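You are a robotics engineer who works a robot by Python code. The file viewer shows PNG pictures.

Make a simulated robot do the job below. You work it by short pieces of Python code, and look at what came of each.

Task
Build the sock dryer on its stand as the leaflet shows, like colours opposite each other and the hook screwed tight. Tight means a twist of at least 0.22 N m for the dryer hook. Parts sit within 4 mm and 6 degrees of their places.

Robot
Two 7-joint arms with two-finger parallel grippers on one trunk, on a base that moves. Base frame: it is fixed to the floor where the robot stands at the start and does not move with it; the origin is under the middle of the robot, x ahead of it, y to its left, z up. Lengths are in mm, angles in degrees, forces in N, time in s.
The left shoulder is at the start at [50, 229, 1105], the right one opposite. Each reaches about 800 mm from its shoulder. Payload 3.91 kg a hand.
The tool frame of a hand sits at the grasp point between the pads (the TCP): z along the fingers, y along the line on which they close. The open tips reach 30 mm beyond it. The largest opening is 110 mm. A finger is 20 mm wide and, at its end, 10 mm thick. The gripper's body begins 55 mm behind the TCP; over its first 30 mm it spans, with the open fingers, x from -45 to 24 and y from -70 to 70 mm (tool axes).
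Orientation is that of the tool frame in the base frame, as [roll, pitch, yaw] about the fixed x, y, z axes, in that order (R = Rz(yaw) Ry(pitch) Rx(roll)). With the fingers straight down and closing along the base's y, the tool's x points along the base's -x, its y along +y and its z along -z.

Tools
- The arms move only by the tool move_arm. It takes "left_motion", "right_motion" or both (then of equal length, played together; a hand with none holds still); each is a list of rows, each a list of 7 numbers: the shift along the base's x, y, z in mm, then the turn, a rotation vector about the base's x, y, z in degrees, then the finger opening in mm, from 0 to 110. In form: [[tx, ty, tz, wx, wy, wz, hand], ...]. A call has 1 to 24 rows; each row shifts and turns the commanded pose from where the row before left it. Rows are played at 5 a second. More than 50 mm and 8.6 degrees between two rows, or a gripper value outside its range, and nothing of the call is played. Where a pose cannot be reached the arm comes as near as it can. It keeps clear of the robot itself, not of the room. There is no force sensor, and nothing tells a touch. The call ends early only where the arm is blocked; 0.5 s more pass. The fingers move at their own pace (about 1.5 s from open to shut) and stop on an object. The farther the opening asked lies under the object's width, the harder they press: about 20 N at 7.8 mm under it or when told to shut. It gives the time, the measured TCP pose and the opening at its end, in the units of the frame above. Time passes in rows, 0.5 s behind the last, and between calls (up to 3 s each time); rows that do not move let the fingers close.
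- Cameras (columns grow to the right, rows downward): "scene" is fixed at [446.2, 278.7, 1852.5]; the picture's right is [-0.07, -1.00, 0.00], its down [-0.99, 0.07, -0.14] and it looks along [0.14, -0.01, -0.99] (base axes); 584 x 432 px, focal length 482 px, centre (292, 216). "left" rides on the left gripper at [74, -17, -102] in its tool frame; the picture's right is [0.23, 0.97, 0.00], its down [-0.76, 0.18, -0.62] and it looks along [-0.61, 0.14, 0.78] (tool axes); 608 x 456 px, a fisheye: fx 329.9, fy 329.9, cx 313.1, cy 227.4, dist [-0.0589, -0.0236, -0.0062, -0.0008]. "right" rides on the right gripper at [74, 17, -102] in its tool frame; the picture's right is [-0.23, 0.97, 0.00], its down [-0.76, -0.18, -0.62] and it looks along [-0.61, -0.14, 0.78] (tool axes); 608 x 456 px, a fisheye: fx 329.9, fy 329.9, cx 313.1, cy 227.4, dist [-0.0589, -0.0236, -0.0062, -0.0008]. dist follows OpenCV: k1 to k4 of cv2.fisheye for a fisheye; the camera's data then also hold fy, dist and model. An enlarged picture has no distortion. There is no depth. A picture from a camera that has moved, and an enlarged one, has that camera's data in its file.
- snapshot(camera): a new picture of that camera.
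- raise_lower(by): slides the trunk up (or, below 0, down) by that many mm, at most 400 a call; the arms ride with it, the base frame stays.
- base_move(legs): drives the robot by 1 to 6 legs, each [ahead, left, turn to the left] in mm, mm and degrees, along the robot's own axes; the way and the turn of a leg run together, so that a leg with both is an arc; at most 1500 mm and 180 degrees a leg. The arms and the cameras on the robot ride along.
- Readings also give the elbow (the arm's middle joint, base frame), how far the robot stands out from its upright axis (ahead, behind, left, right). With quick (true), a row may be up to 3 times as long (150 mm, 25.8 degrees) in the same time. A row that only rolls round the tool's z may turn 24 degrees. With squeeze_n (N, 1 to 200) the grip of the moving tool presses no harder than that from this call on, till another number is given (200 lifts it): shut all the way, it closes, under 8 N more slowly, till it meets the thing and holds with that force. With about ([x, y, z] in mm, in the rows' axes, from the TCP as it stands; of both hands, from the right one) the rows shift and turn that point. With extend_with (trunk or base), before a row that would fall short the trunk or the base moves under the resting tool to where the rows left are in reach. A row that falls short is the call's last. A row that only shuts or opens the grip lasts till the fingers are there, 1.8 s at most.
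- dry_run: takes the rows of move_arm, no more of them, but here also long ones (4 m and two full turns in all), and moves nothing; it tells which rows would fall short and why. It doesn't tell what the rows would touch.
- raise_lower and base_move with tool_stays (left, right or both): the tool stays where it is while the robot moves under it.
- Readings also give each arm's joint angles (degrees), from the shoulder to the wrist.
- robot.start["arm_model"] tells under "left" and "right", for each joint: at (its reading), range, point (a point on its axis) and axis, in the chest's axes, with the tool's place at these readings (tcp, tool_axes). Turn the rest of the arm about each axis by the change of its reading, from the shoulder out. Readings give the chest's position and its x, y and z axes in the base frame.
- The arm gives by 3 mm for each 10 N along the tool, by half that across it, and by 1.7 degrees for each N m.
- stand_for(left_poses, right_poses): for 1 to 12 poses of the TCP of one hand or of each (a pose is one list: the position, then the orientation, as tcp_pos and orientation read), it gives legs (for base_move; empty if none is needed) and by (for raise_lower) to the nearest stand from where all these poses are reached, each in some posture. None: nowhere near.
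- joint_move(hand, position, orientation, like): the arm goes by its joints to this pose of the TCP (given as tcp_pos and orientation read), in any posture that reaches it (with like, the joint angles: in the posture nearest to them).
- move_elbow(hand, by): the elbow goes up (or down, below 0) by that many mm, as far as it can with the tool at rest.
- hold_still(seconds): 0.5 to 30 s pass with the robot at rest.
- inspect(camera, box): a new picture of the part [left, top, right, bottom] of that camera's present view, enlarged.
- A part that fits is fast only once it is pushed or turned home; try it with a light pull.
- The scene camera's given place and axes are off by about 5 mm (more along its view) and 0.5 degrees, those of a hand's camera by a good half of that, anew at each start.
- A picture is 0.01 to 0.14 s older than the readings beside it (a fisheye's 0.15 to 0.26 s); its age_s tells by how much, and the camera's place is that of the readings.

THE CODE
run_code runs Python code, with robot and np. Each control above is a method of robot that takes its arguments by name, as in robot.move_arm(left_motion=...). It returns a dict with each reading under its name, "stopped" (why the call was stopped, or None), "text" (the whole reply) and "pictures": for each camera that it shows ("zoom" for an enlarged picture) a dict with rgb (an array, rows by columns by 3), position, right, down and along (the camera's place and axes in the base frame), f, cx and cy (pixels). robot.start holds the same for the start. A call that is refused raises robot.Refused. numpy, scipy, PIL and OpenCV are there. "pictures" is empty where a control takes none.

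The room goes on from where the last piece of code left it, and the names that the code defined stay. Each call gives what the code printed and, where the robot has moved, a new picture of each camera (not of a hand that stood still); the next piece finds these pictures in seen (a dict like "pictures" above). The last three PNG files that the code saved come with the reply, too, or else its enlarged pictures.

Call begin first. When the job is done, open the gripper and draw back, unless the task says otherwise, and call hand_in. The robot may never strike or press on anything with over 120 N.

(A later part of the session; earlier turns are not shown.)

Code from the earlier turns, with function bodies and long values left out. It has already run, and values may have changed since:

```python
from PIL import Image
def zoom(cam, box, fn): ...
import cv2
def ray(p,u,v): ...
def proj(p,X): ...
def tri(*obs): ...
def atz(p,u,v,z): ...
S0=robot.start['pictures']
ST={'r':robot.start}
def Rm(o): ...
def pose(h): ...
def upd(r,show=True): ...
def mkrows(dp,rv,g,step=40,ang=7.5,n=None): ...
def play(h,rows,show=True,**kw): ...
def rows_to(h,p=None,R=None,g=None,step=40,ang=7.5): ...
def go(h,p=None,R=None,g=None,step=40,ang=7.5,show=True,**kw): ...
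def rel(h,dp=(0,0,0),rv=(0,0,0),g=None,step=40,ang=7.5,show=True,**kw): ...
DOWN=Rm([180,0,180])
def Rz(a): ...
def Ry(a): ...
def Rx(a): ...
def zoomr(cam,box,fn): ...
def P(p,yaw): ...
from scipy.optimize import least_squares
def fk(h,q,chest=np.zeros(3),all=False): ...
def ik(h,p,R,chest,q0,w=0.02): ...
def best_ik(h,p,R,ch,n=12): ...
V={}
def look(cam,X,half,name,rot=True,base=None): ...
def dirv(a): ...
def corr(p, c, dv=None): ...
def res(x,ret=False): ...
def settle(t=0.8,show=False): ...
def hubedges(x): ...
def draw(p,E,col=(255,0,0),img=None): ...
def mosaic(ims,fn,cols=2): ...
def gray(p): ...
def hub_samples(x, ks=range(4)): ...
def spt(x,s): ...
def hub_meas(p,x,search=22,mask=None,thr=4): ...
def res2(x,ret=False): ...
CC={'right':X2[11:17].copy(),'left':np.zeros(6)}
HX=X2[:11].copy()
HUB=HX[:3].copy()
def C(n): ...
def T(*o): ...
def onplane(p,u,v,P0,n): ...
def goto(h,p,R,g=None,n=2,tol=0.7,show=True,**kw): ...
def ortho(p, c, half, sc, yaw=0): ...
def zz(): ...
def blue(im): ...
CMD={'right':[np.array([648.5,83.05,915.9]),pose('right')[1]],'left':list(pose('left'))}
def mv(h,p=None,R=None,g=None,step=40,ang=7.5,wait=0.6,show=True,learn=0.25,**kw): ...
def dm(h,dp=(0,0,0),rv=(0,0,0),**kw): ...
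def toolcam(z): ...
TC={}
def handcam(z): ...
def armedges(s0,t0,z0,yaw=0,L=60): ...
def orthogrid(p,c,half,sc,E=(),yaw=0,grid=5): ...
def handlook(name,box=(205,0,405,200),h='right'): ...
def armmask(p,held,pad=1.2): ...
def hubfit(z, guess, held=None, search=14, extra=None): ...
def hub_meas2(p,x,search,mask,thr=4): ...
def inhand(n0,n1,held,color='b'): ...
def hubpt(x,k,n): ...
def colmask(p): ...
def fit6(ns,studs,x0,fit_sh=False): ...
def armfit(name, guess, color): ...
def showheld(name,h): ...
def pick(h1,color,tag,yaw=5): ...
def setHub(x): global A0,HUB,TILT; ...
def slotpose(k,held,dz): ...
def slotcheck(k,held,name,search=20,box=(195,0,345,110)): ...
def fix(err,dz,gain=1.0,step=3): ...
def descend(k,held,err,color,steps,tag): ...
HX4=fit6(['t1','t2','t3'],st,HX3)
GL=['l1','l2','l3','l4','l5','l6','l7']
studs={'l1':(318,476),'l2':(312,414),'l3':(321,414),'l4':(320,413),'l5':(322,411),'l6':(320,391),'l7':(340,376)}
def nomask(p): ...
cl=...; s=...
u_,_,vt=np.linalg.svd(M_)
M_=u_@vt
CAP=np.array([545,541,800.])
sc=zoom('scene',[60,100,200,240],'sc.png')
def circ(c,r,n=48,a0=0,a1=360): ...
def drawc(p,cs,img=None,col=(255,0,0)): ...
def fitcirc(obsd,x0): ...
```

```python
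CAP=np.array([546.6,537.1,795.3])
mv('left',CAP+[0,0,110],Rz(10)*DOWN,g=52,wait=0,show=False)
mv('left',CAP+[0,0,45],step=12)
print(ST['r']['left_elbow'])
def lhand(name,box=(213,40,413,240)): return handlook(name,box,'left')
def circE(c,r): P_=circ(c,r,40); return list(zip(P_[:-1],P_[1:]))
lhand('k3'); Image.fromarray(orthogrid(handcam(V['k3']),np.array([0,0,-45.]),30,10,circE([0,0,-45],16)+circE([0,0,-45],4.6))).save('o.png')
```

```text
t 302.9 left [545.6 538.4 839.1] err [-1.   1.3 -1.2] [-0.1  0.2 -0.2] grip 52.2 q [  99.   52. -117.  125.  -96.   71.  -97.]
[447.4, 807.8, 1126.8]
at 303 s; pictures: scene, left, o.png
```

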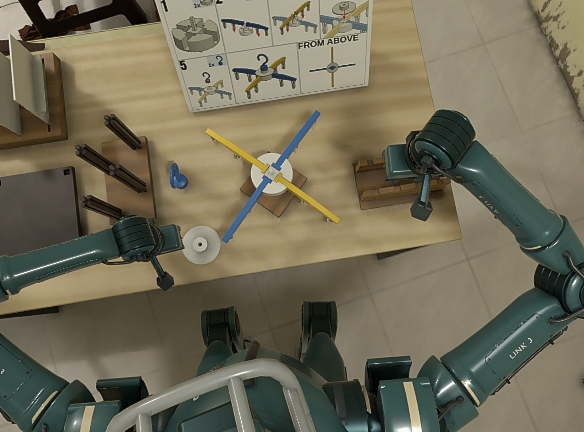

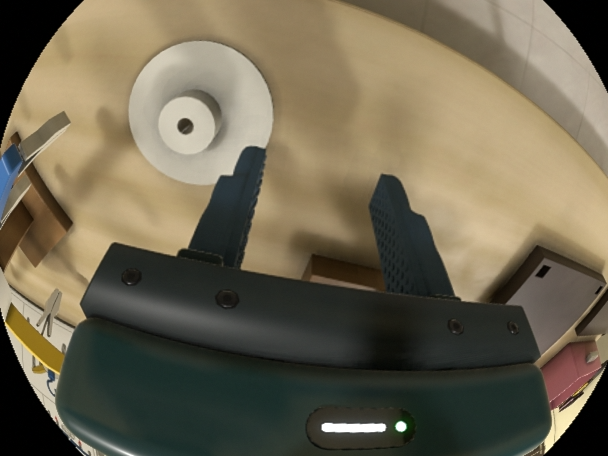

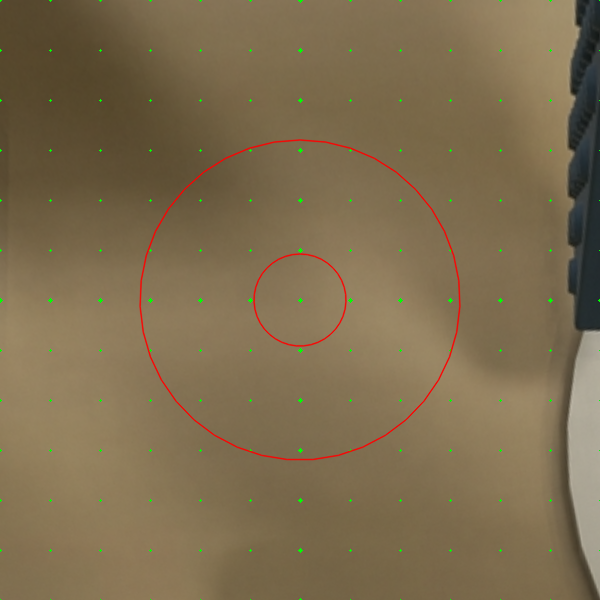

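```python
look('left',[548,470,795],90,'k3')
mv('left',[540,530,930],step=15)
a=robot.snapshot(camera='scene')['pictures']['scene']
settle(3); b=robot.snapshot(camera='scene')['pictures']['scene']
d=np.abs(cv2.GaussianBlur(a['rgb'],(0,0),1).astype(int)-cv2.GaussianBlur(b['rgb'],(0,0),1)).max(2); print('scene change px',(d>25).sum())
mv('left',[540,470,960],Rz(52)*DOWN)
look('left',[548,470,795],70,'k4')
d=np.abs(cv2.GaussianBlur(S0['scene']['rgb'],(0,0),1).astype(int)-cv2.GaussianBlur(b['rgb'],(0,0),1)).max(2)
Image.fromarray(np.clip(d*3,0,255).astype(np.uint8)).save('diff.png')
mosaic([V['k3']['rgb'],V['k4']['rgb']],'o.png')
```

```text
t 305.4 left [540.7 531.2 931.5] err [0.7 1.2 1.5] [-0.1  0.1 -0.1] grip 52.2 q [ 112.   53. -111.  128.  -81.   79.  -98.]
scene change px 2
t 310.5 left [540.7 470.9 959.7] err [ 0.7  0.9 -0.3] [ 0.   0.2 -0.2] grip 52.2 q [ 115.   40. -108.  124.  -75.   79.  -48.]
at 311 s; pictures: scene, left, k4.png, diff.png, o.png
```

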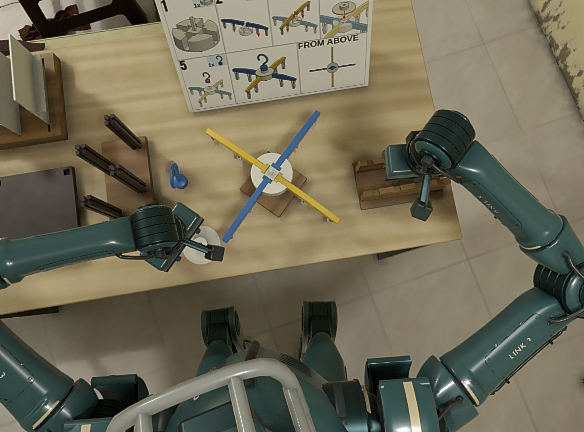

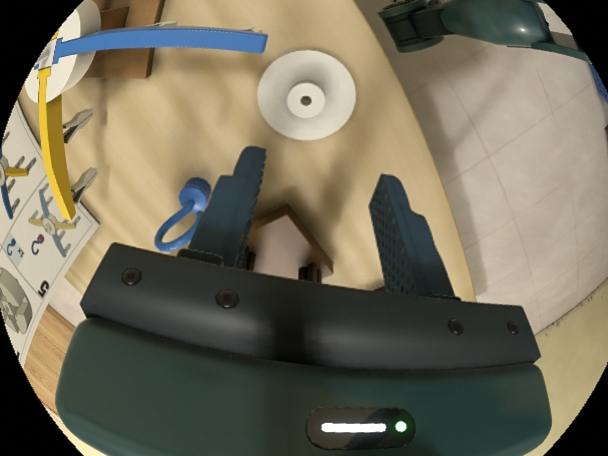

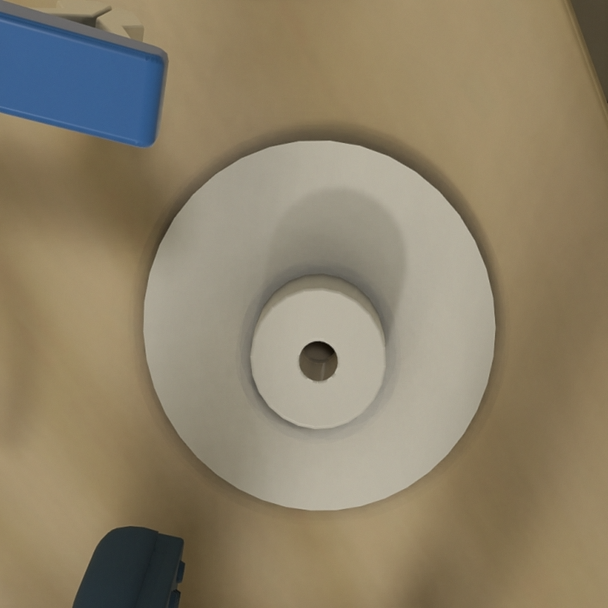

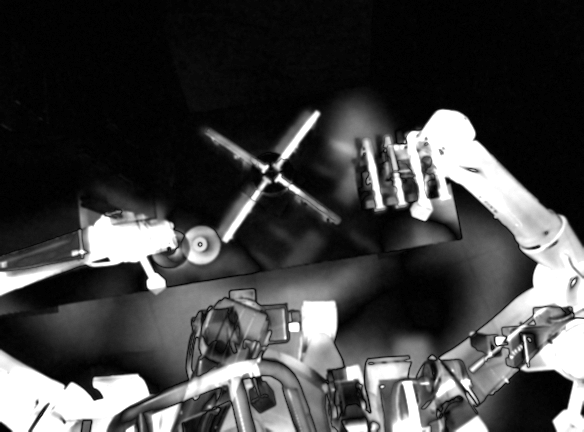

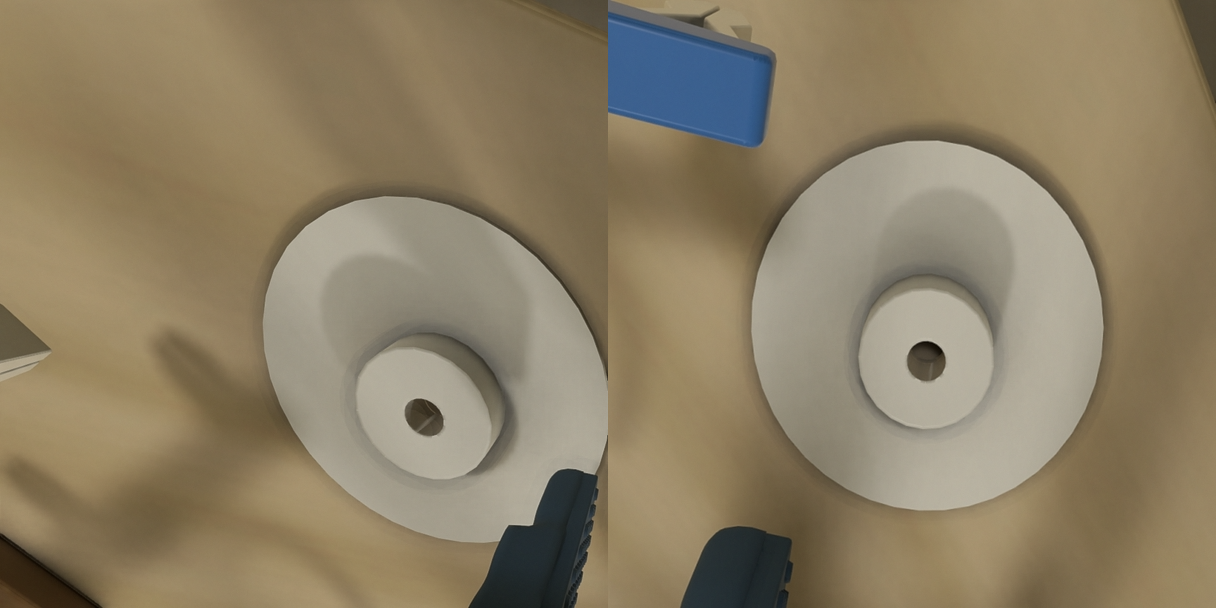

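```python
print('hole',T(('k3',424,417),('k4',318,361)),atz(C('k4'),318,361,795.3),atz(C('k3'),424,417,795.3))
print('blue tip',atz(C('k4'),152,146,876),atz(C('k4'),168,57,876))
CAP=atz(C('k4'),318,361,795.3)
mv('left',CAP+[0,0,100],Rz(52)*DOWN,step=15)
lhand('k5'); i1=orthogrid(handcam(V['k5']),np.array([0,0,-100.]),30,10,circE([0,0,-100],16)+circE([0,0,-100],4.6))
Image.fromarray(i1).save('o.png')
```

```text
hole (array([551., 469., 795.]), [0.2, 0.2]) [550.8 468.8 795.3] [551.  469.1 795.3]
blue tip [548.1 410.2 876. ] [540.4 401.8 876. ]
t 312.6 left [551.7 468.5 896.3] err [ 0.9 -0.3  1. ] [ 0.   0.2 -0.2] grip 52.2 q [ 108.   38. -114.  122.  -84.   72.  -47.]
at 313 s; pictures: scene, left, o.png
```

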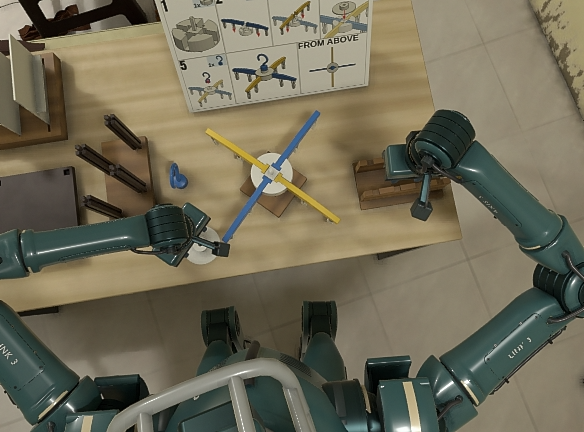

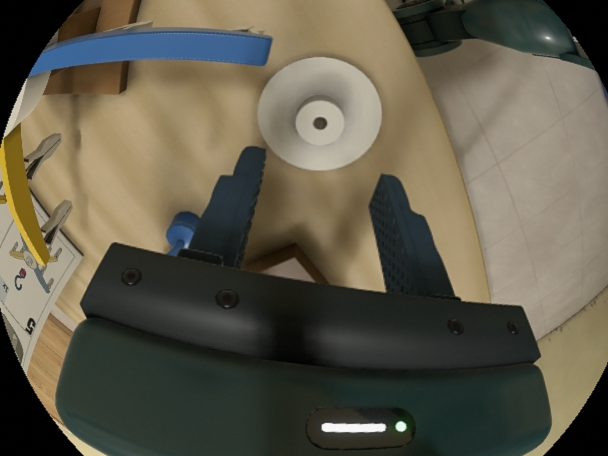

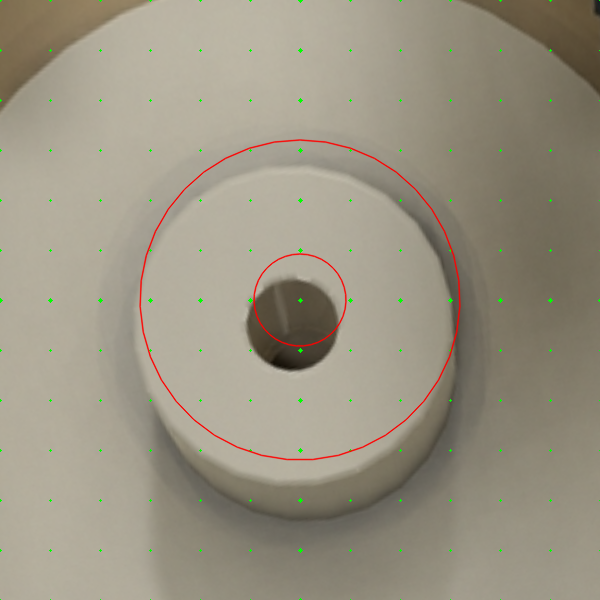

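```python
mv('left',CAP-1.2*dirv(52)+0.5*dirv(142)+[0,0,45],step=10)
lhand('k5'); i1=orthogrid(handcam(V['k5']),np.array([0,0,-45.]),30,10,circE([0,0,-45],16)+circE([0,0,-45],4.6))
Image.fromarray(i1).save('o.png')
```

```text
t 314.7 left [550.  468.7 839.4] err [ 0.3  0.5 -0.9] [ 0.   0.2 -0.2] grip 52.2 q [ 102.   36. -118.  121.  -93.   68.  -45.]
at 315 s; pictures: scene, left, o.png
```

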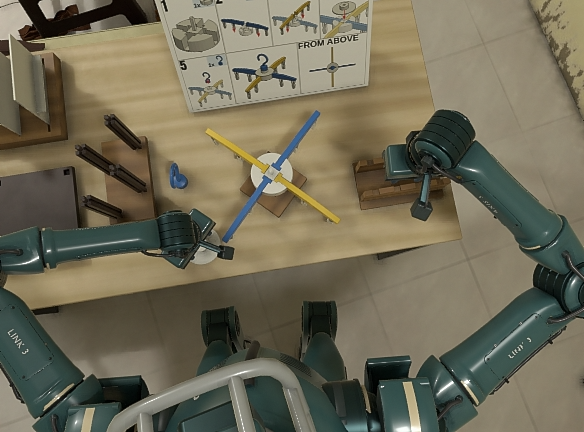

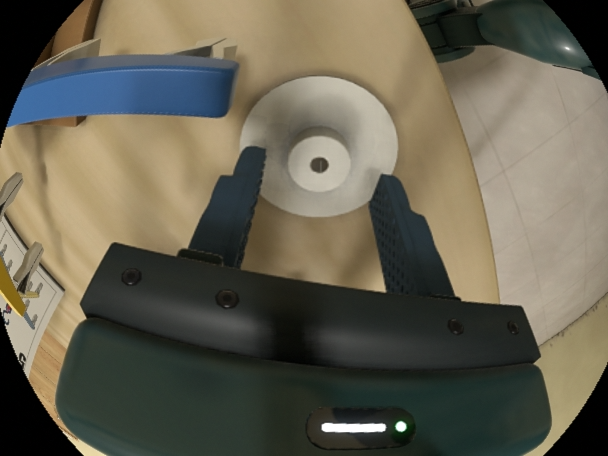

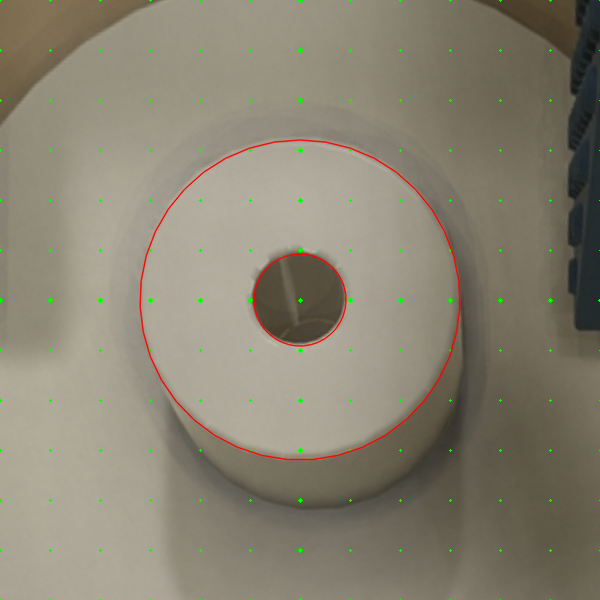

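```python
mv('left',np.r_[CMD['left'][0][:2],813.6],step=6,learn=0)
lhand('k6'); i1=orthogrid(handcam(V['k6']),np.array([0,0,-18.]),30,10,circE([0,0,-18],16)+circE([0,0,-18],4.6))
mv('left',g=34,wait=0,show=False); mv('left',g=0,wait=0.8)
dm('left',[0,0,12],step=4)
lhand('k7'); i2=orthogrid(handcam(V['k7']),np.array([0,0,-18.]),30,10,circE([0,0,-18],16)+circE([0,0,-18],4.6))
mosaic([i1,i2],'o.png')
```

```text
t 316.7 left [550.5 468.3 813.5] err [ 0.7  0.  -0.1] [ 0.   0.1 -0.1] grip 52.2 q [  98.   35. -119.  119.  -96.   65.  -44.]
t 319.0 left [550.5 468.3 813.5] err [ 0.7  0.  -0.1] [ 0.   0.1 -0.1] grip 30.2 q [  98.   35. -119.  119.  -96.   65.  -44.]
t 320.5 left [551.2 468.6 824.6] err [ 1.4  0.3 -1. ] [ 0.   0.1 -0.1] grip 30.2 q [  99.   36. -118.  120.  -95.   66.  -44.]
at 321 s; pictures: scene, left, o.png
```

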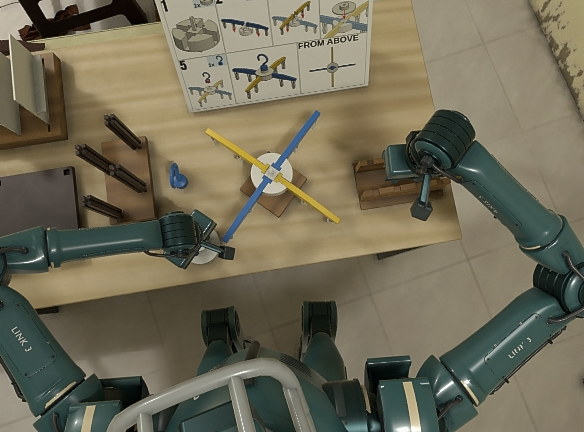

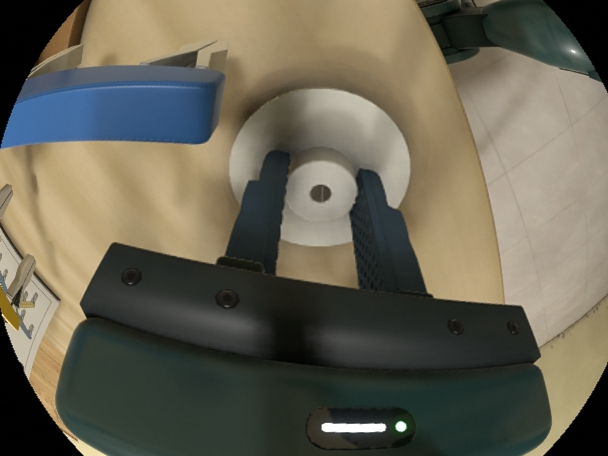

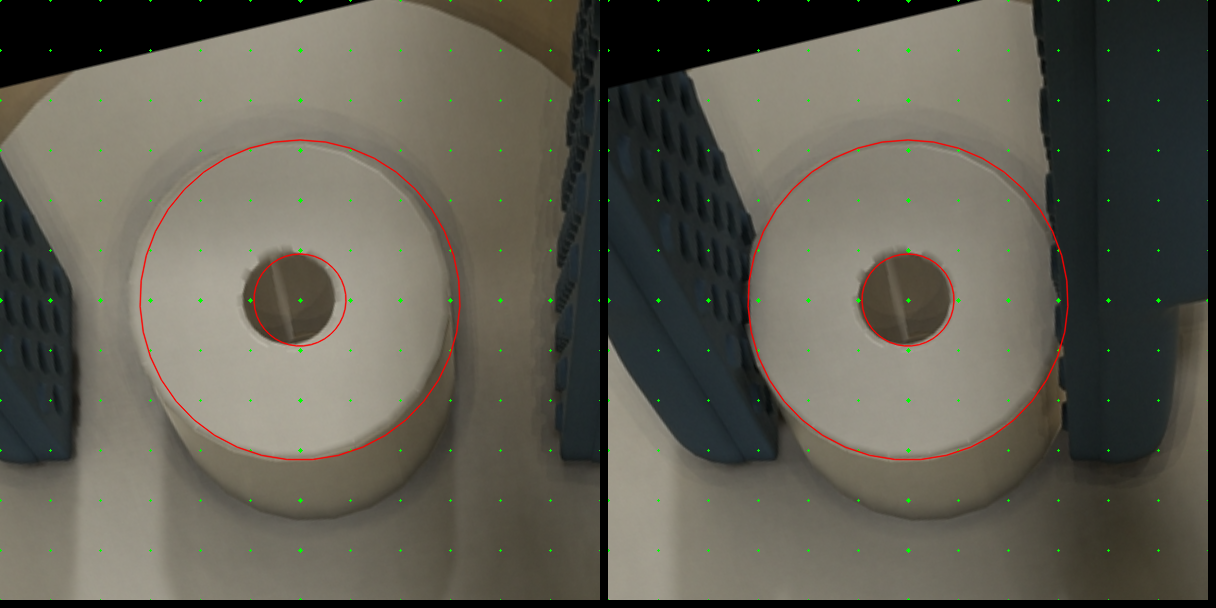

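```python
dm('left',22*dirv(80)+[0,0,20],step=10,wait=0,show=False)
mv('left',np.r_[CMD['left'][0][:2],1010],step=20,wait=0,show=False)
mv('left',np.r_[HUB[:2],1010],Rz(50)*DOWN,step=25)
pR=np.r_[(HUB+160*dirv(-85))[:2],930]; RR=Rz(95)*Ry(-55)*DOWN
p0,R0=CMD['right']
mid=[660,60,1030]; Rmid=Rz(50)*Ry(-35)*DOWN
rows=mkrows(mid-p0,(Rmid*R0.inv()).as_rotvec(degrees=True),30)+mkrows(pR-mid,(RR*Rmid.inv()).as_rotvec(degrees=True),30)
print(len(rows),robot.dry_run(right_motion=rows)['text'])
lhand('k8',(213,0,413,200)); Image.fromarray(draw(C('k8'),hubedges(HX4))).save('o.png')
```

```text
t 327.1 left [ 675.7  298.9 1012.6] err [-0.2  0.7  2.6] [-0. -0.  0.] grip 30.2 q [ 111.    2. -103.   70.  -66.   86.  -65.]
16 right hand would fall short: row 7, 8, 9, 10, 11, 12, 13, 14, 15, 16 (row 7: joint 7 at its end (1 is at the shoulder); short by 4.0 mm and 4.0 degrees; another posture of the arm reaches the last pose; with extend_with the robot looks for a place from which the rows are in reach)
at 327 s; pictures: scene, left, o.png
```

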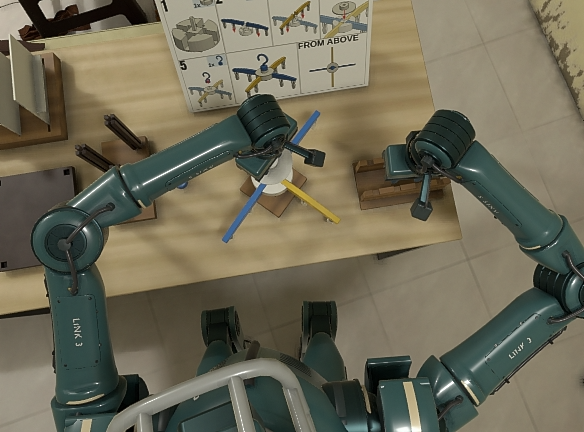

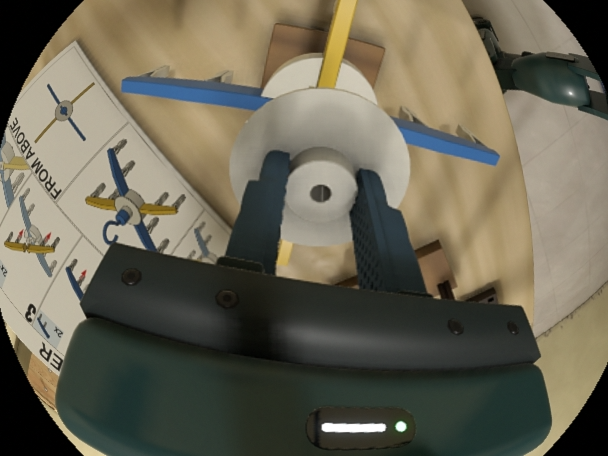

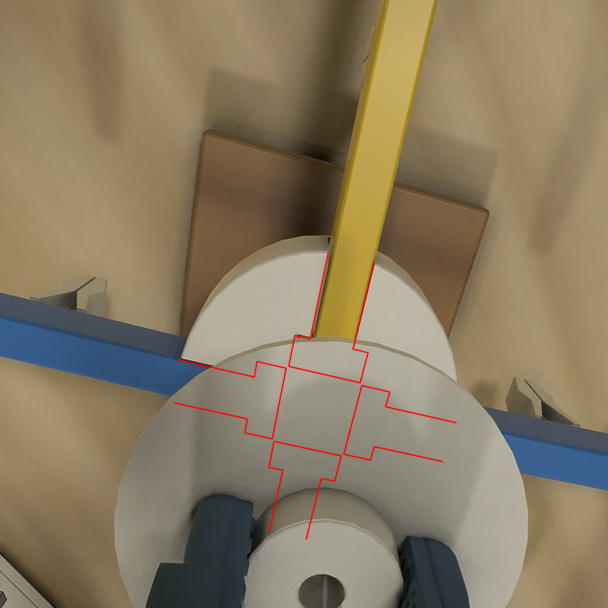

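```python
def hubov(name,h='left',half=60,sc=8,off=(0,0,0)):
    p0,R0=CMD[h]; RH=R0*DOWN.inv(); d=RH.inv().apply(HUB-p0)+off; e=RH.inv().apply(dirv(A0))
    x=HX.copy(); x[:4]=np.r_[d,np.degrees(np.arctan2(e[1],e[0]))]
    E=hubedges(x)+circE(d,43.3)
    print('expected hub in hand frame',x[:4].round(2))
    return orthogrid(handcam(V[name]),np.array([-25,0,d[2]]),half,sc,E),x
mv('left',np.r_[HUB[:2],968],step=10)
lhand('k9',(213,20,413,220)); im,x=hubov('k9',half=50,sc=10); Image.fromarray(im).save('o.png')
```

```text
t 329.0 left [675.4 298.5 967.1] err [-0.5  0.3 -0.9] [ 0.  -0.1 -0.2] grip 30.2 q [ 107.    2. -105.   72.  -69.   82.  -64.]
expected hub in hand frame [ -0.    -0.11 -75.13 -89.22]
at 329 s; pictures: scene, left, o.png
```

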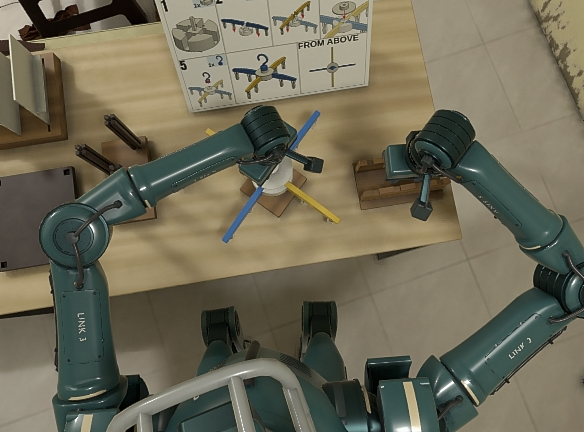

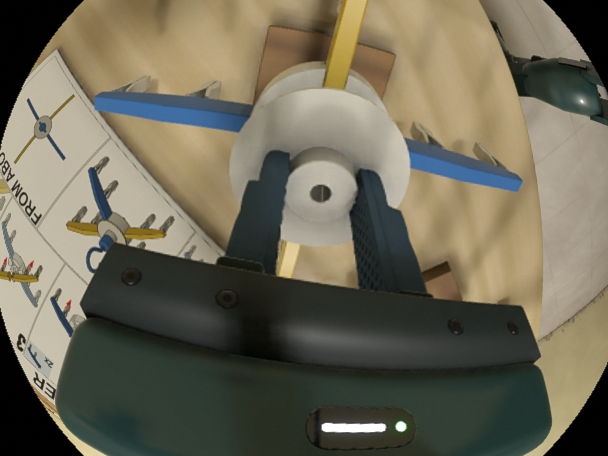

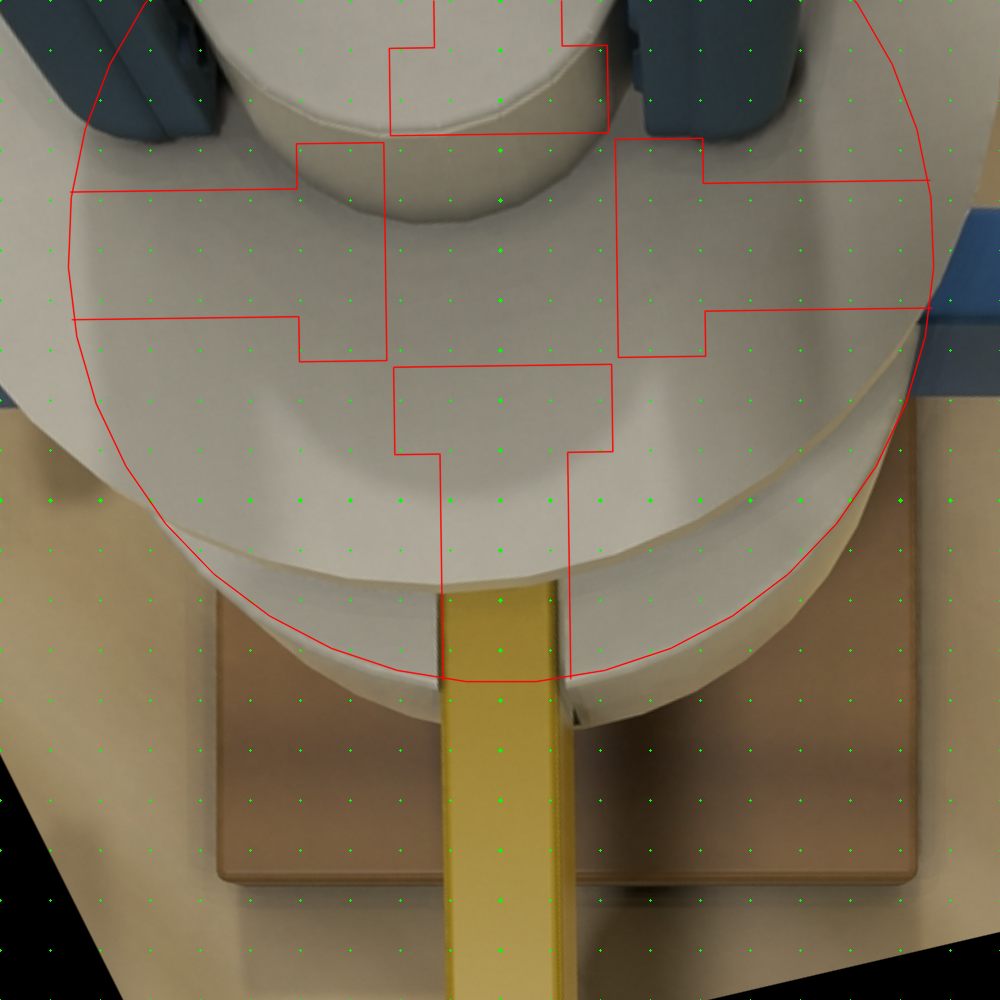

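```python
HUB=HUB+np.array([-0.8,-0.65,0])
dm('left',[-0.8,-0.65,-5],learn=0,step=2.5)
lhand('k10',(213,20,413,220)); im,x=hubov('k10',half=55,sc=9); Image.fromarray(im).save('o.png')
```

```text
t 330.7 left [674.4 297.9 963. ] err [-0.6  0.3  0.2] [-0.1 -0.2 -0.1] grip 30.2 q [ 107.    2. -105.   72.  -70.   82.  -63.]
expected hub in hand frame [ -0.    -0.11 -70.13 -89.22]
at 331 s; pictures: scene, left, o.png
```

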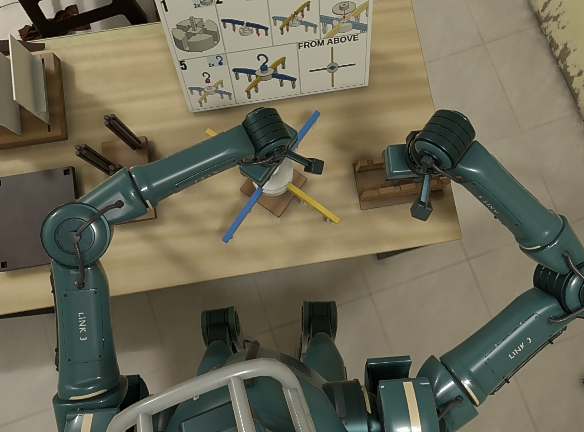

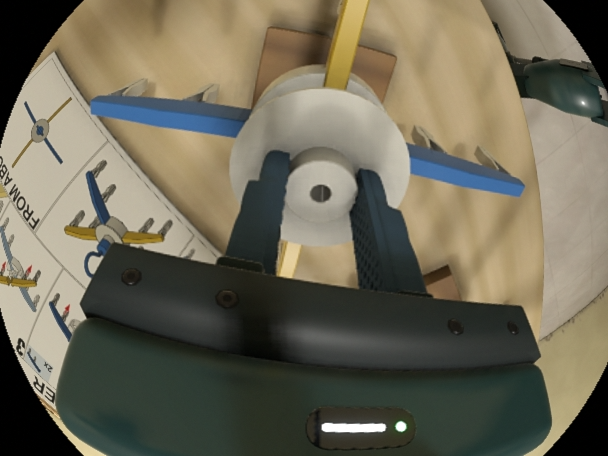

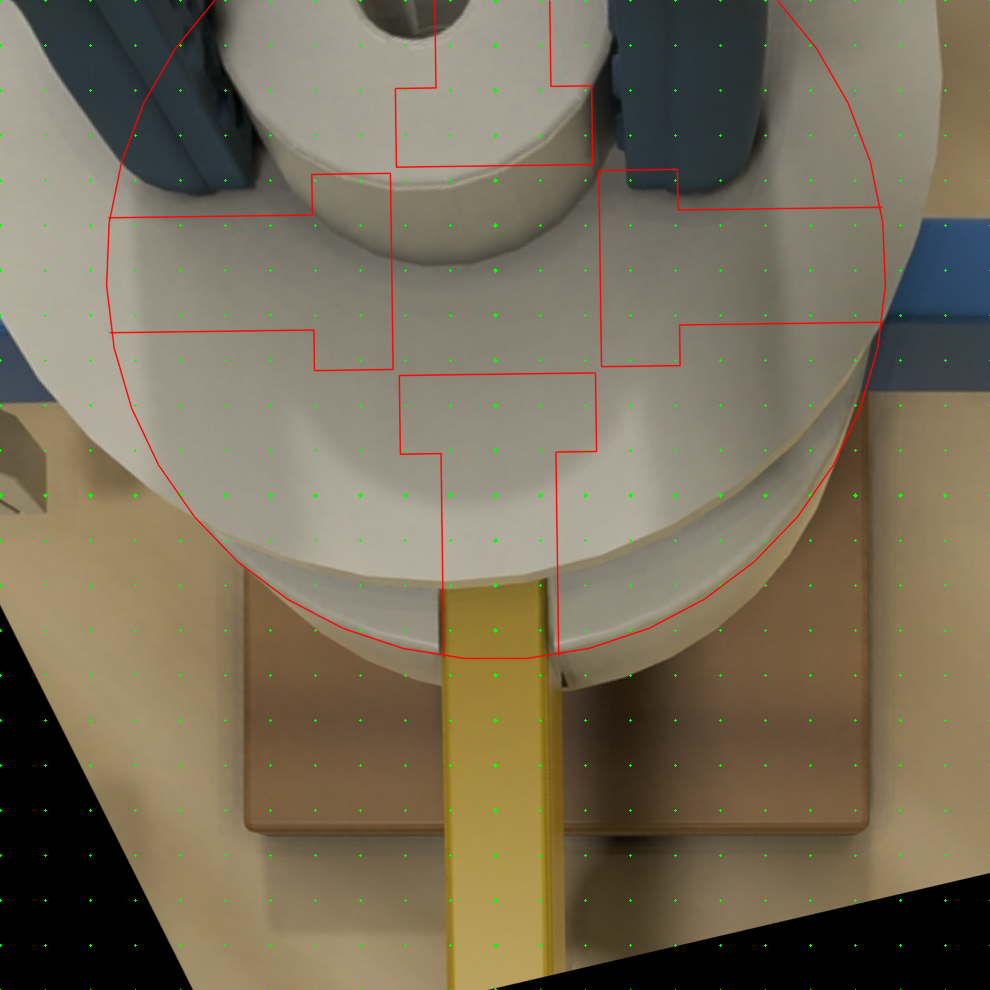

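```python
def capov(n): return orthogrid(handcam(V[n]),np.array([0,0,-18.]),30,10,circE([0.1,0.2,-18],16)+circE([0.1,0.2,-18],4.6))
dm('left',[0,0,-7],learn=0,step=1.5)
lhand('k11',(213,20,413,220)); lhand('k11b',(260,130,380,250))
im,x=hubov('k11',half=50,sc=6)
mosaic([im,capov('k11b')],'o.png')
```

```text
t 332.5 left [675.5 297.9 956. ] err [0.5 0.3 0.2] [-0.1 -0.2 -0.1] grip 30.2 q [ 106.    2. -106.   73.  -70.   81.  -63.]
expected hub in hand frame [  0.    -0.11 -63.13 -89.22]
at 332 s; pictures: scene, left, o.png
```

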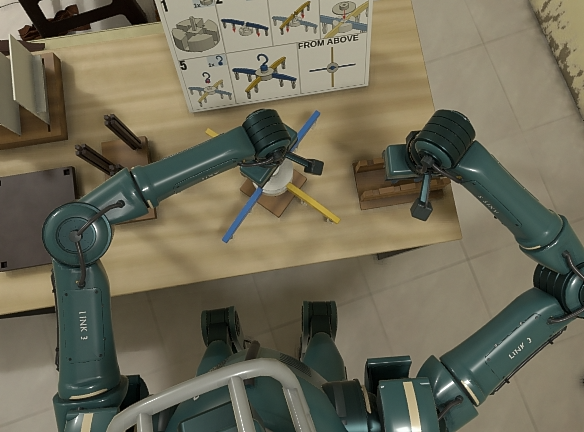

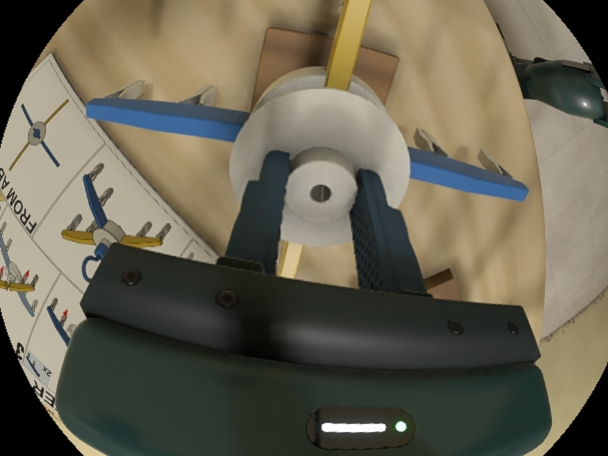

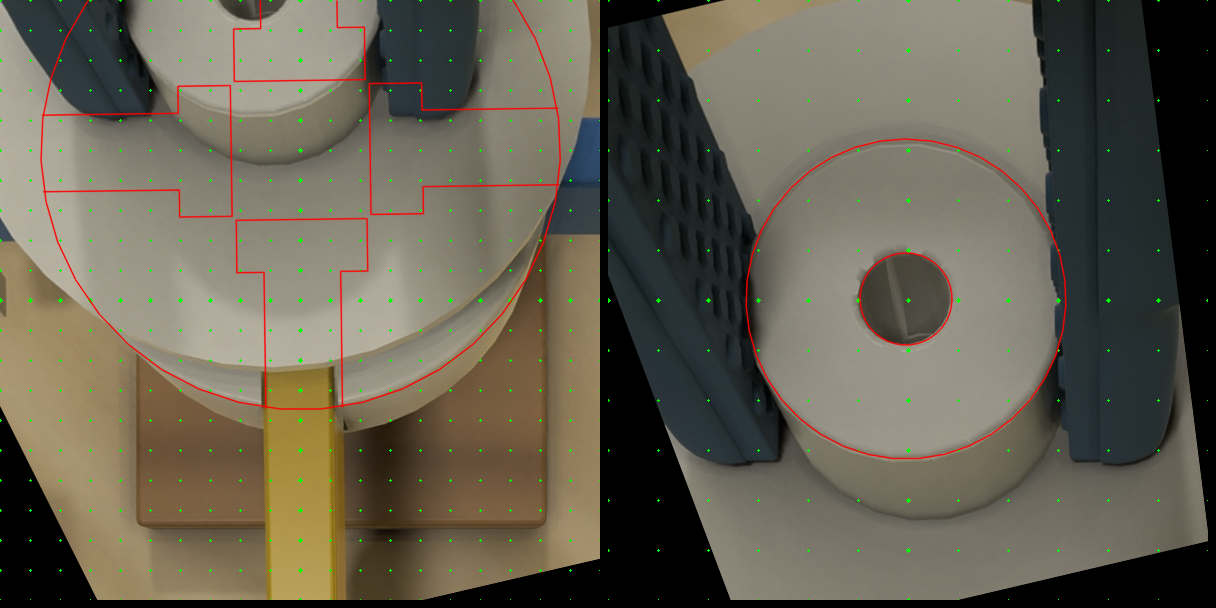

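```python
dm('left',[0,0,-4],learn=0,step=1.5)
assert abs(pose('left')[0][2]-CMD['left'][0][2])<2
dm('left',[0,0,-7],learn=0,step=1.5)
lhand('k11',(213,20,413,220)); lhand('k11b',(260,130,380,250))
im,x=hubov('k11',half=50,sc=6)
mosaic([im,capov('k11b')],'o.png')
```

```text
t 333.8 left [675.4 297.5 954.4] err [ 0.4 -0.1  2.6] [-0.1 -0.2 -0.1] grip 30.2 q [ 106.    2. -106.   73.  -70.   81.  -63.]
Traceback (most recent call last):
  File "code74", line 3, in <module>
    assert abs(pose('left')[0][2]-CMD['left'][0][2])<2
           ^^^^^^^^^^^^^^^^^^^^^^^^^^^^^^^^^^^^^^^^^^^
AssertionError
at 334 s; pictures: scene, left
```

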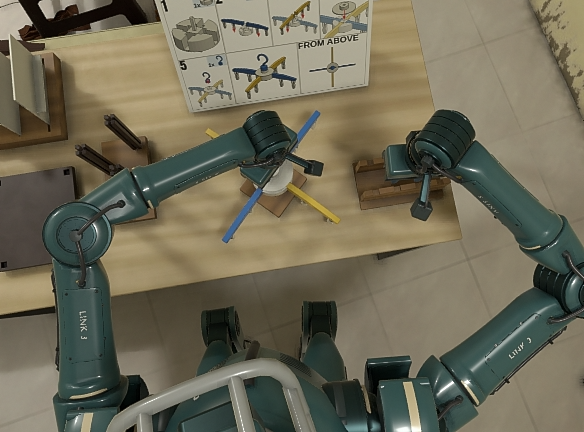

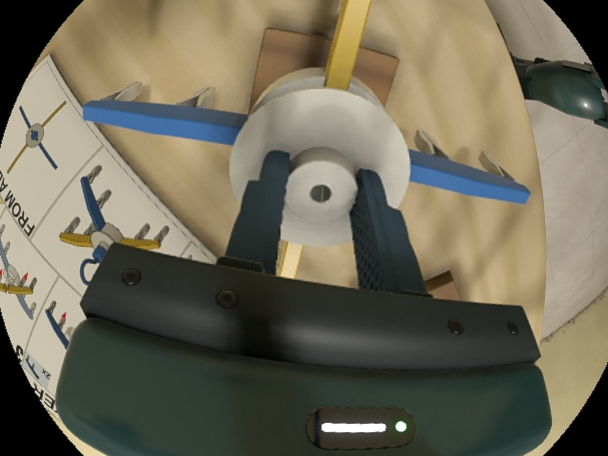

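```python
lhand('k12',(213,20,413,220)); lhand('k12b',(260,130,380,250))
def zdiff(n0,n1,z0):
    # true descent from the stand's base plate (z 788) seen in both pictures
    a=cv2.cvtColor(ortho(handcam(V[n0]),np.array([-25,0,z0]),70,6),cv2.COLOR_RGB2GRAY).astype(np.float32)
    best=[]
    for dz in np.arange(-1,14,.5):
        b=cv2.cvtColor(ortho(handcam(V[n1]),np.array([-25,0,z0+dz]),70,6),cv2.COLOR_RGB2GRAY).astype(np.float32)
        A=np.hstack([a[500:640,90:330],a[500:640,560:760]]); B=np.hstack([b[500:640,90:330],b[500:640,560:760]])
        best.append((np.abs(np.gradient(cv2.GaussianBlur(A,(0,0),2),axis=1)-np.gradient(cv2.GaussianBlur(B,(0,0),2),axis=1)).mean(),dz))
    return min(best)
print(zdiff('k10','k11',-175),zdiff('k11','k12',-168))
im,x=hubov('k12',half=50,sc=6)
mosaic([im,capov('k12b')],'o.png')
```

```text
(np.float32(0.23254049), np.float64(5.5)) (np.float32(0.23979998), np.float64(-1.0))
expected hub in hand frame [  0.    -0.11 -59.13 -89.22]
at 334 s; pictures: o.png
```

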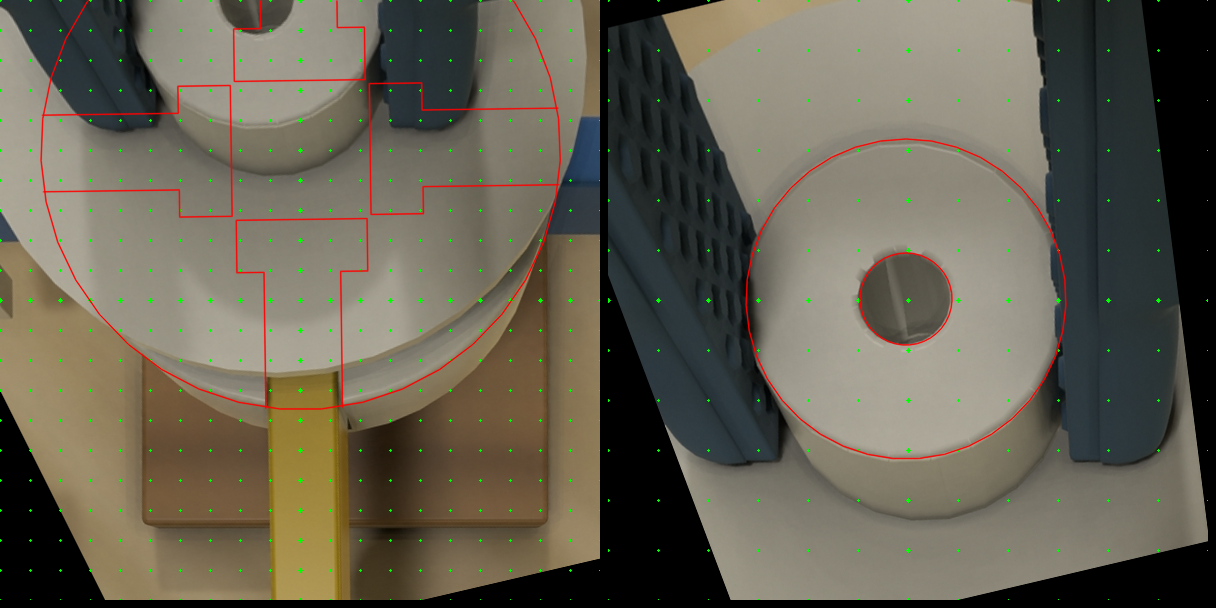

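```python
dm('left',[0,0,-4],learn=0,step=1.5)
dm('left',[0,0,-5],learn=0,step=1.5)
lhand('k12',(213,20,413,220)); lhand('k12b',(260,130,380,250))
im,x=hubov('k12',half=50,sc=6)
mosaic([im,capov('k12b')],'o.png')
```

```text
t 335.4 left [675.8 298.1 947.5] err [ 0.8  0.5 -0.3] [-0.1 -0.2 -0.1] grip 30.2 q [ 105.    2. -106.   73.  -71.   80.  -63.]
t 337.2 left [675.7 297.8 942.7] err [ 0.7  0.2 -0.1] [-0.1 -0.2 -0.1] grip 30.2 q [ 105.    2. -106.   73.  -71.   80.  -63.]
expected hub in hand frame [  0.01  -0.12 -50.13 -89.22]
at 337 s; pictures: scene, left, o.png
```

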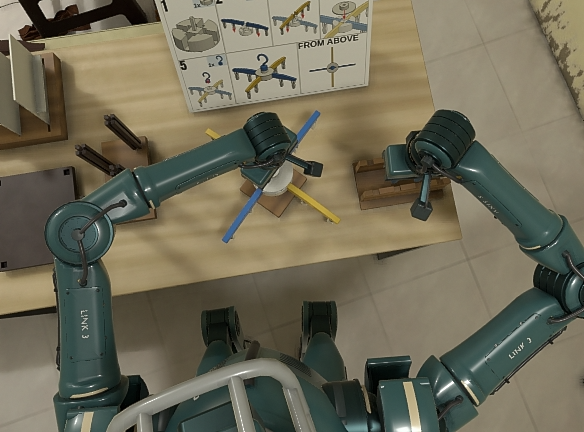

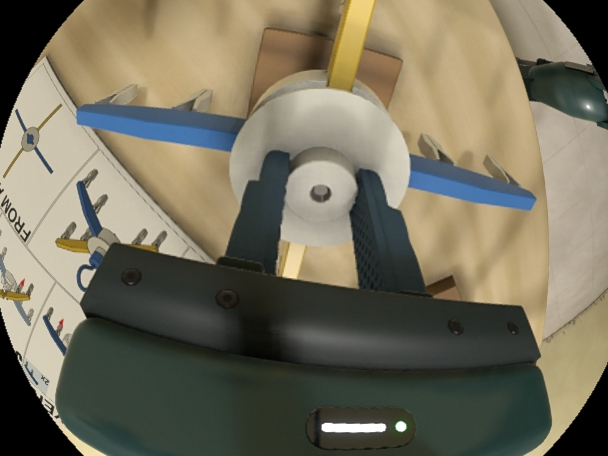

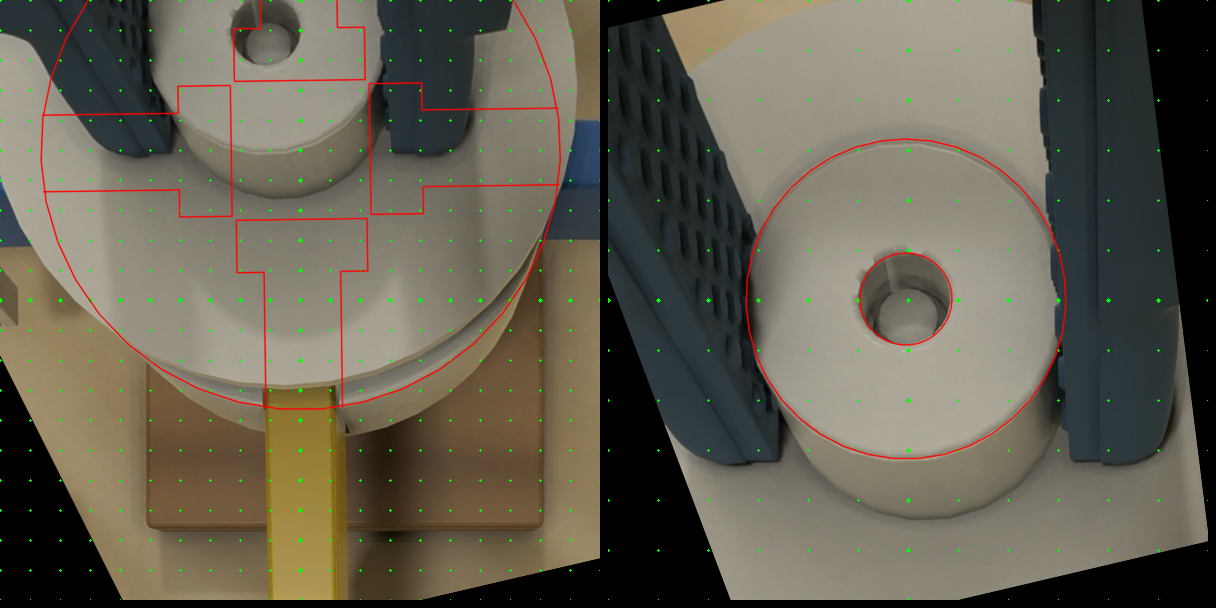

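```python
dm('left',[0,0,-11],learn=0,step=1.5)
lhand('k13b',(260,130,380,250))
dm('left',[0,0,-3],learn=0,step=1)
lhand('k14b',(260,130,380,250))
dm('left',[0,0,-2],learn=0,step=1)
lhand('k15b',(260,130,380,250)); lhand('k15',(213,20,413,220))
im,x=hubov('k15',half=50,sc=6)
mosaic([capov('k13b'),capov('k14b'),capov('k15b'),im],'o.png')
```

```text
t 339.7 left [676.5 299.1 933.4] err [1.5 1.5 1.6] [-0.1 -0.2 -0.1] grip 30.2 q [ 104.    2. -107.   73.  -72.   79.  -63.]
t 341.1 left [674.8 298.9 928.5] err [-0.2  1.3 -0.3] [ 0.1 -0.  -0. ] grip 30.2 q [ 104.    2. -107.   73.  -72.   79.  -63.]
t 342.3 left [675.1 297.  927.8] err [ 0.1 -0.6  1. ] [ 0.1 -0.  -0. ] grip 30.2 q [ 104.    2. -107.   73.  -72.   78.  -62.]
expected hub in hand frame [  0.02  -0.12 -34.13 -89.22]
at 342 s; pictures: scene, left, o.png
```

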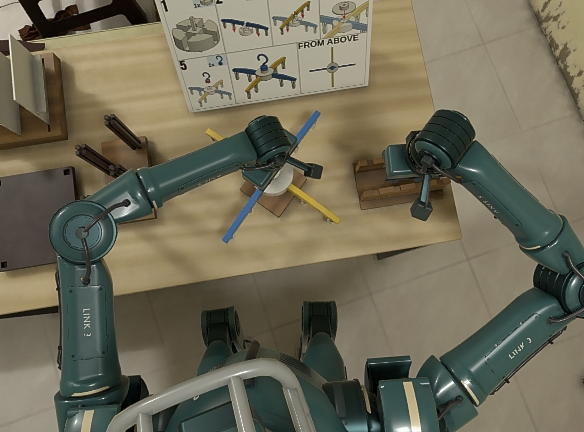

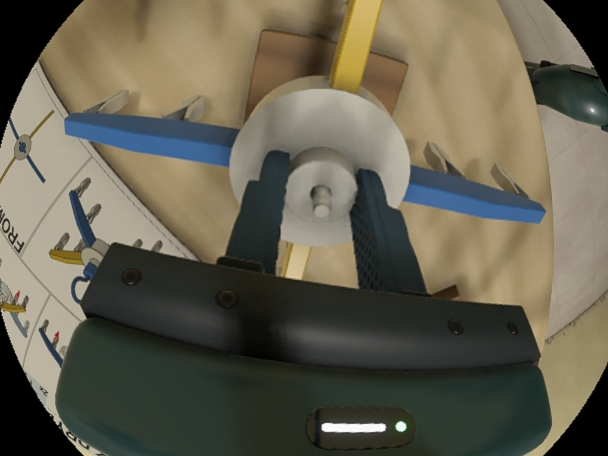

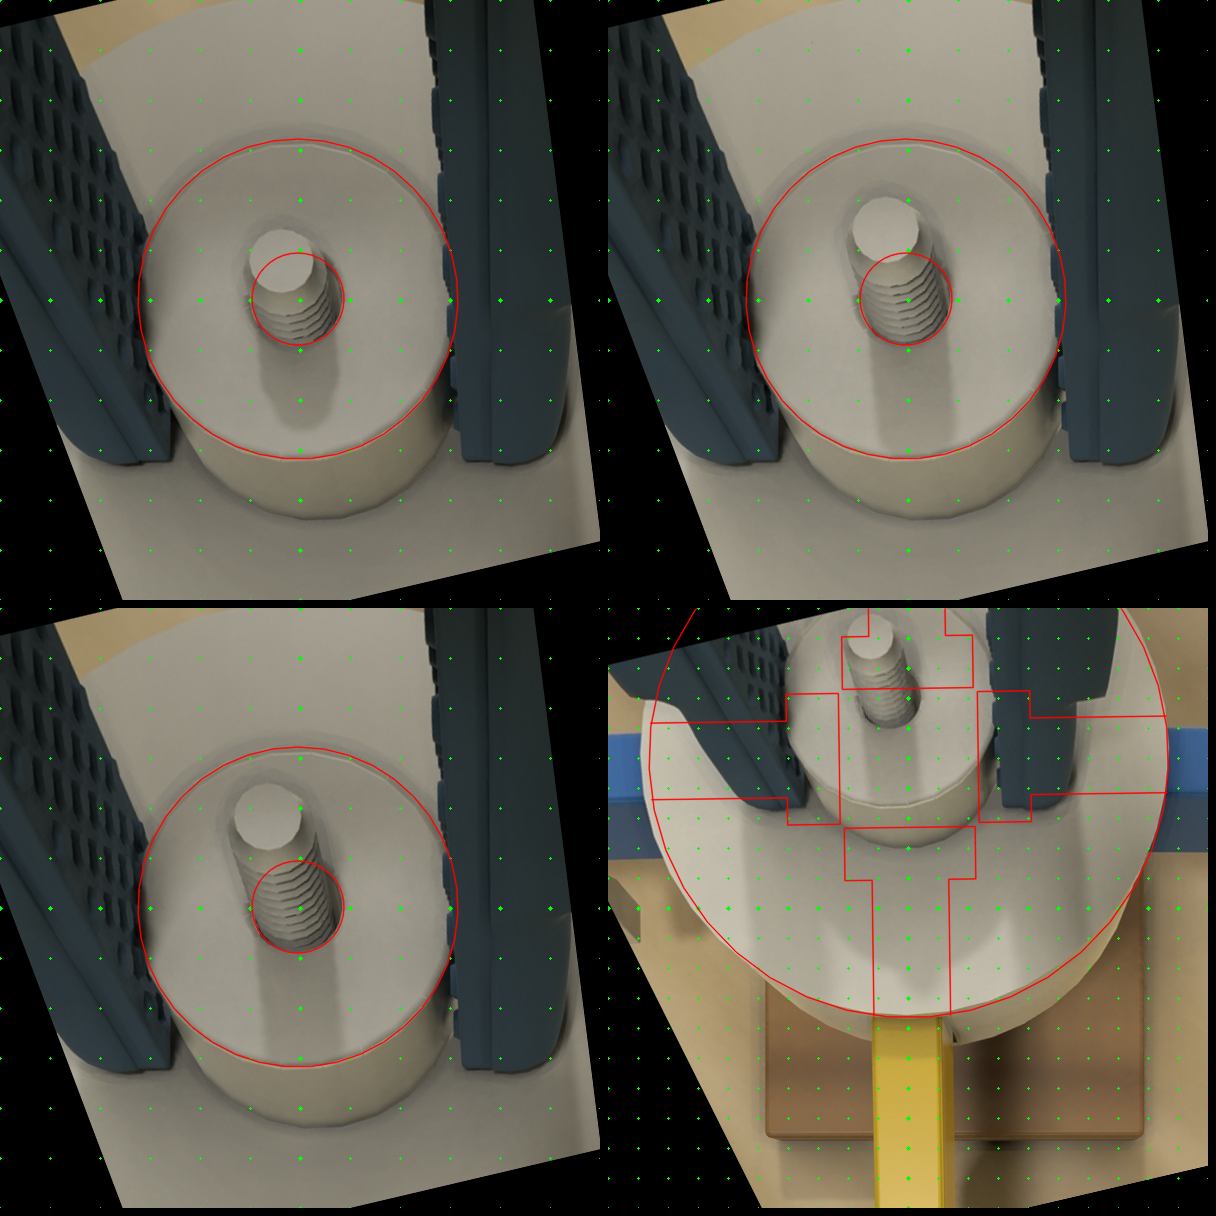

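```python
dm('left',[0,0,-1.5],learn=0,step=1)
lhand('k16b',(260,130,380,250))
dm('left',[0,0,1],learn=0,wait=0,show=False)
mv('left',g=52,learn=0)
lhand('k17b',(260,130,380,250))
dm('left',[0,0,45],step=10,wait=0,show=False)
mv('left',HUB+[-45,0,70],Rz(0)*Ry(-35)*DOWN); look('left',HUB+[0,0,5],85,'m1')
mv('left',HUB-45*dirv(95)+[0,0,70],Rz(95)*Ry(-25)*DOWN); look('left',HUB+[0,0,5],85,'m2')
mosaic([capov('k16b'),capov('k17b'),V['m1']['rgb'],V['m2']['rgb']],'o.png')
```

```text
t 343.6 left [674.4 298.6 927. ] err [-0.6  1.   1.7] [ 0.  -0.1  0. ] grip 30.2 q [ 103.    2. -107.   74.  -72.   78.  -62.]
t 345.3 left [674.4 298.6 926.8] err [-0.6  1.   0.5] [ 0.  -0.1  0. ] grip 51.3 q [ 103.    2. -107.   74.  -72.   78.  -62.]
t 349.5 left [628.4 297.2 962. ] err [-1.7 -0.4 -0.6] [-0.2 -0.2  0.2] grip 51.6 q [ 120.    2. -114.  108. -103.   69.  -70.]
t 353.1 left [675.4 256.7 962.3] err [-3.6  3.9 -0.3] [ 0.5 -0.3 -5.5] grip 51.6 q [ 97. -24. -98.  39. -91. 111. -31.]
at 353 s; pictures: scene, left, m1.png, m2.png, o.png
```

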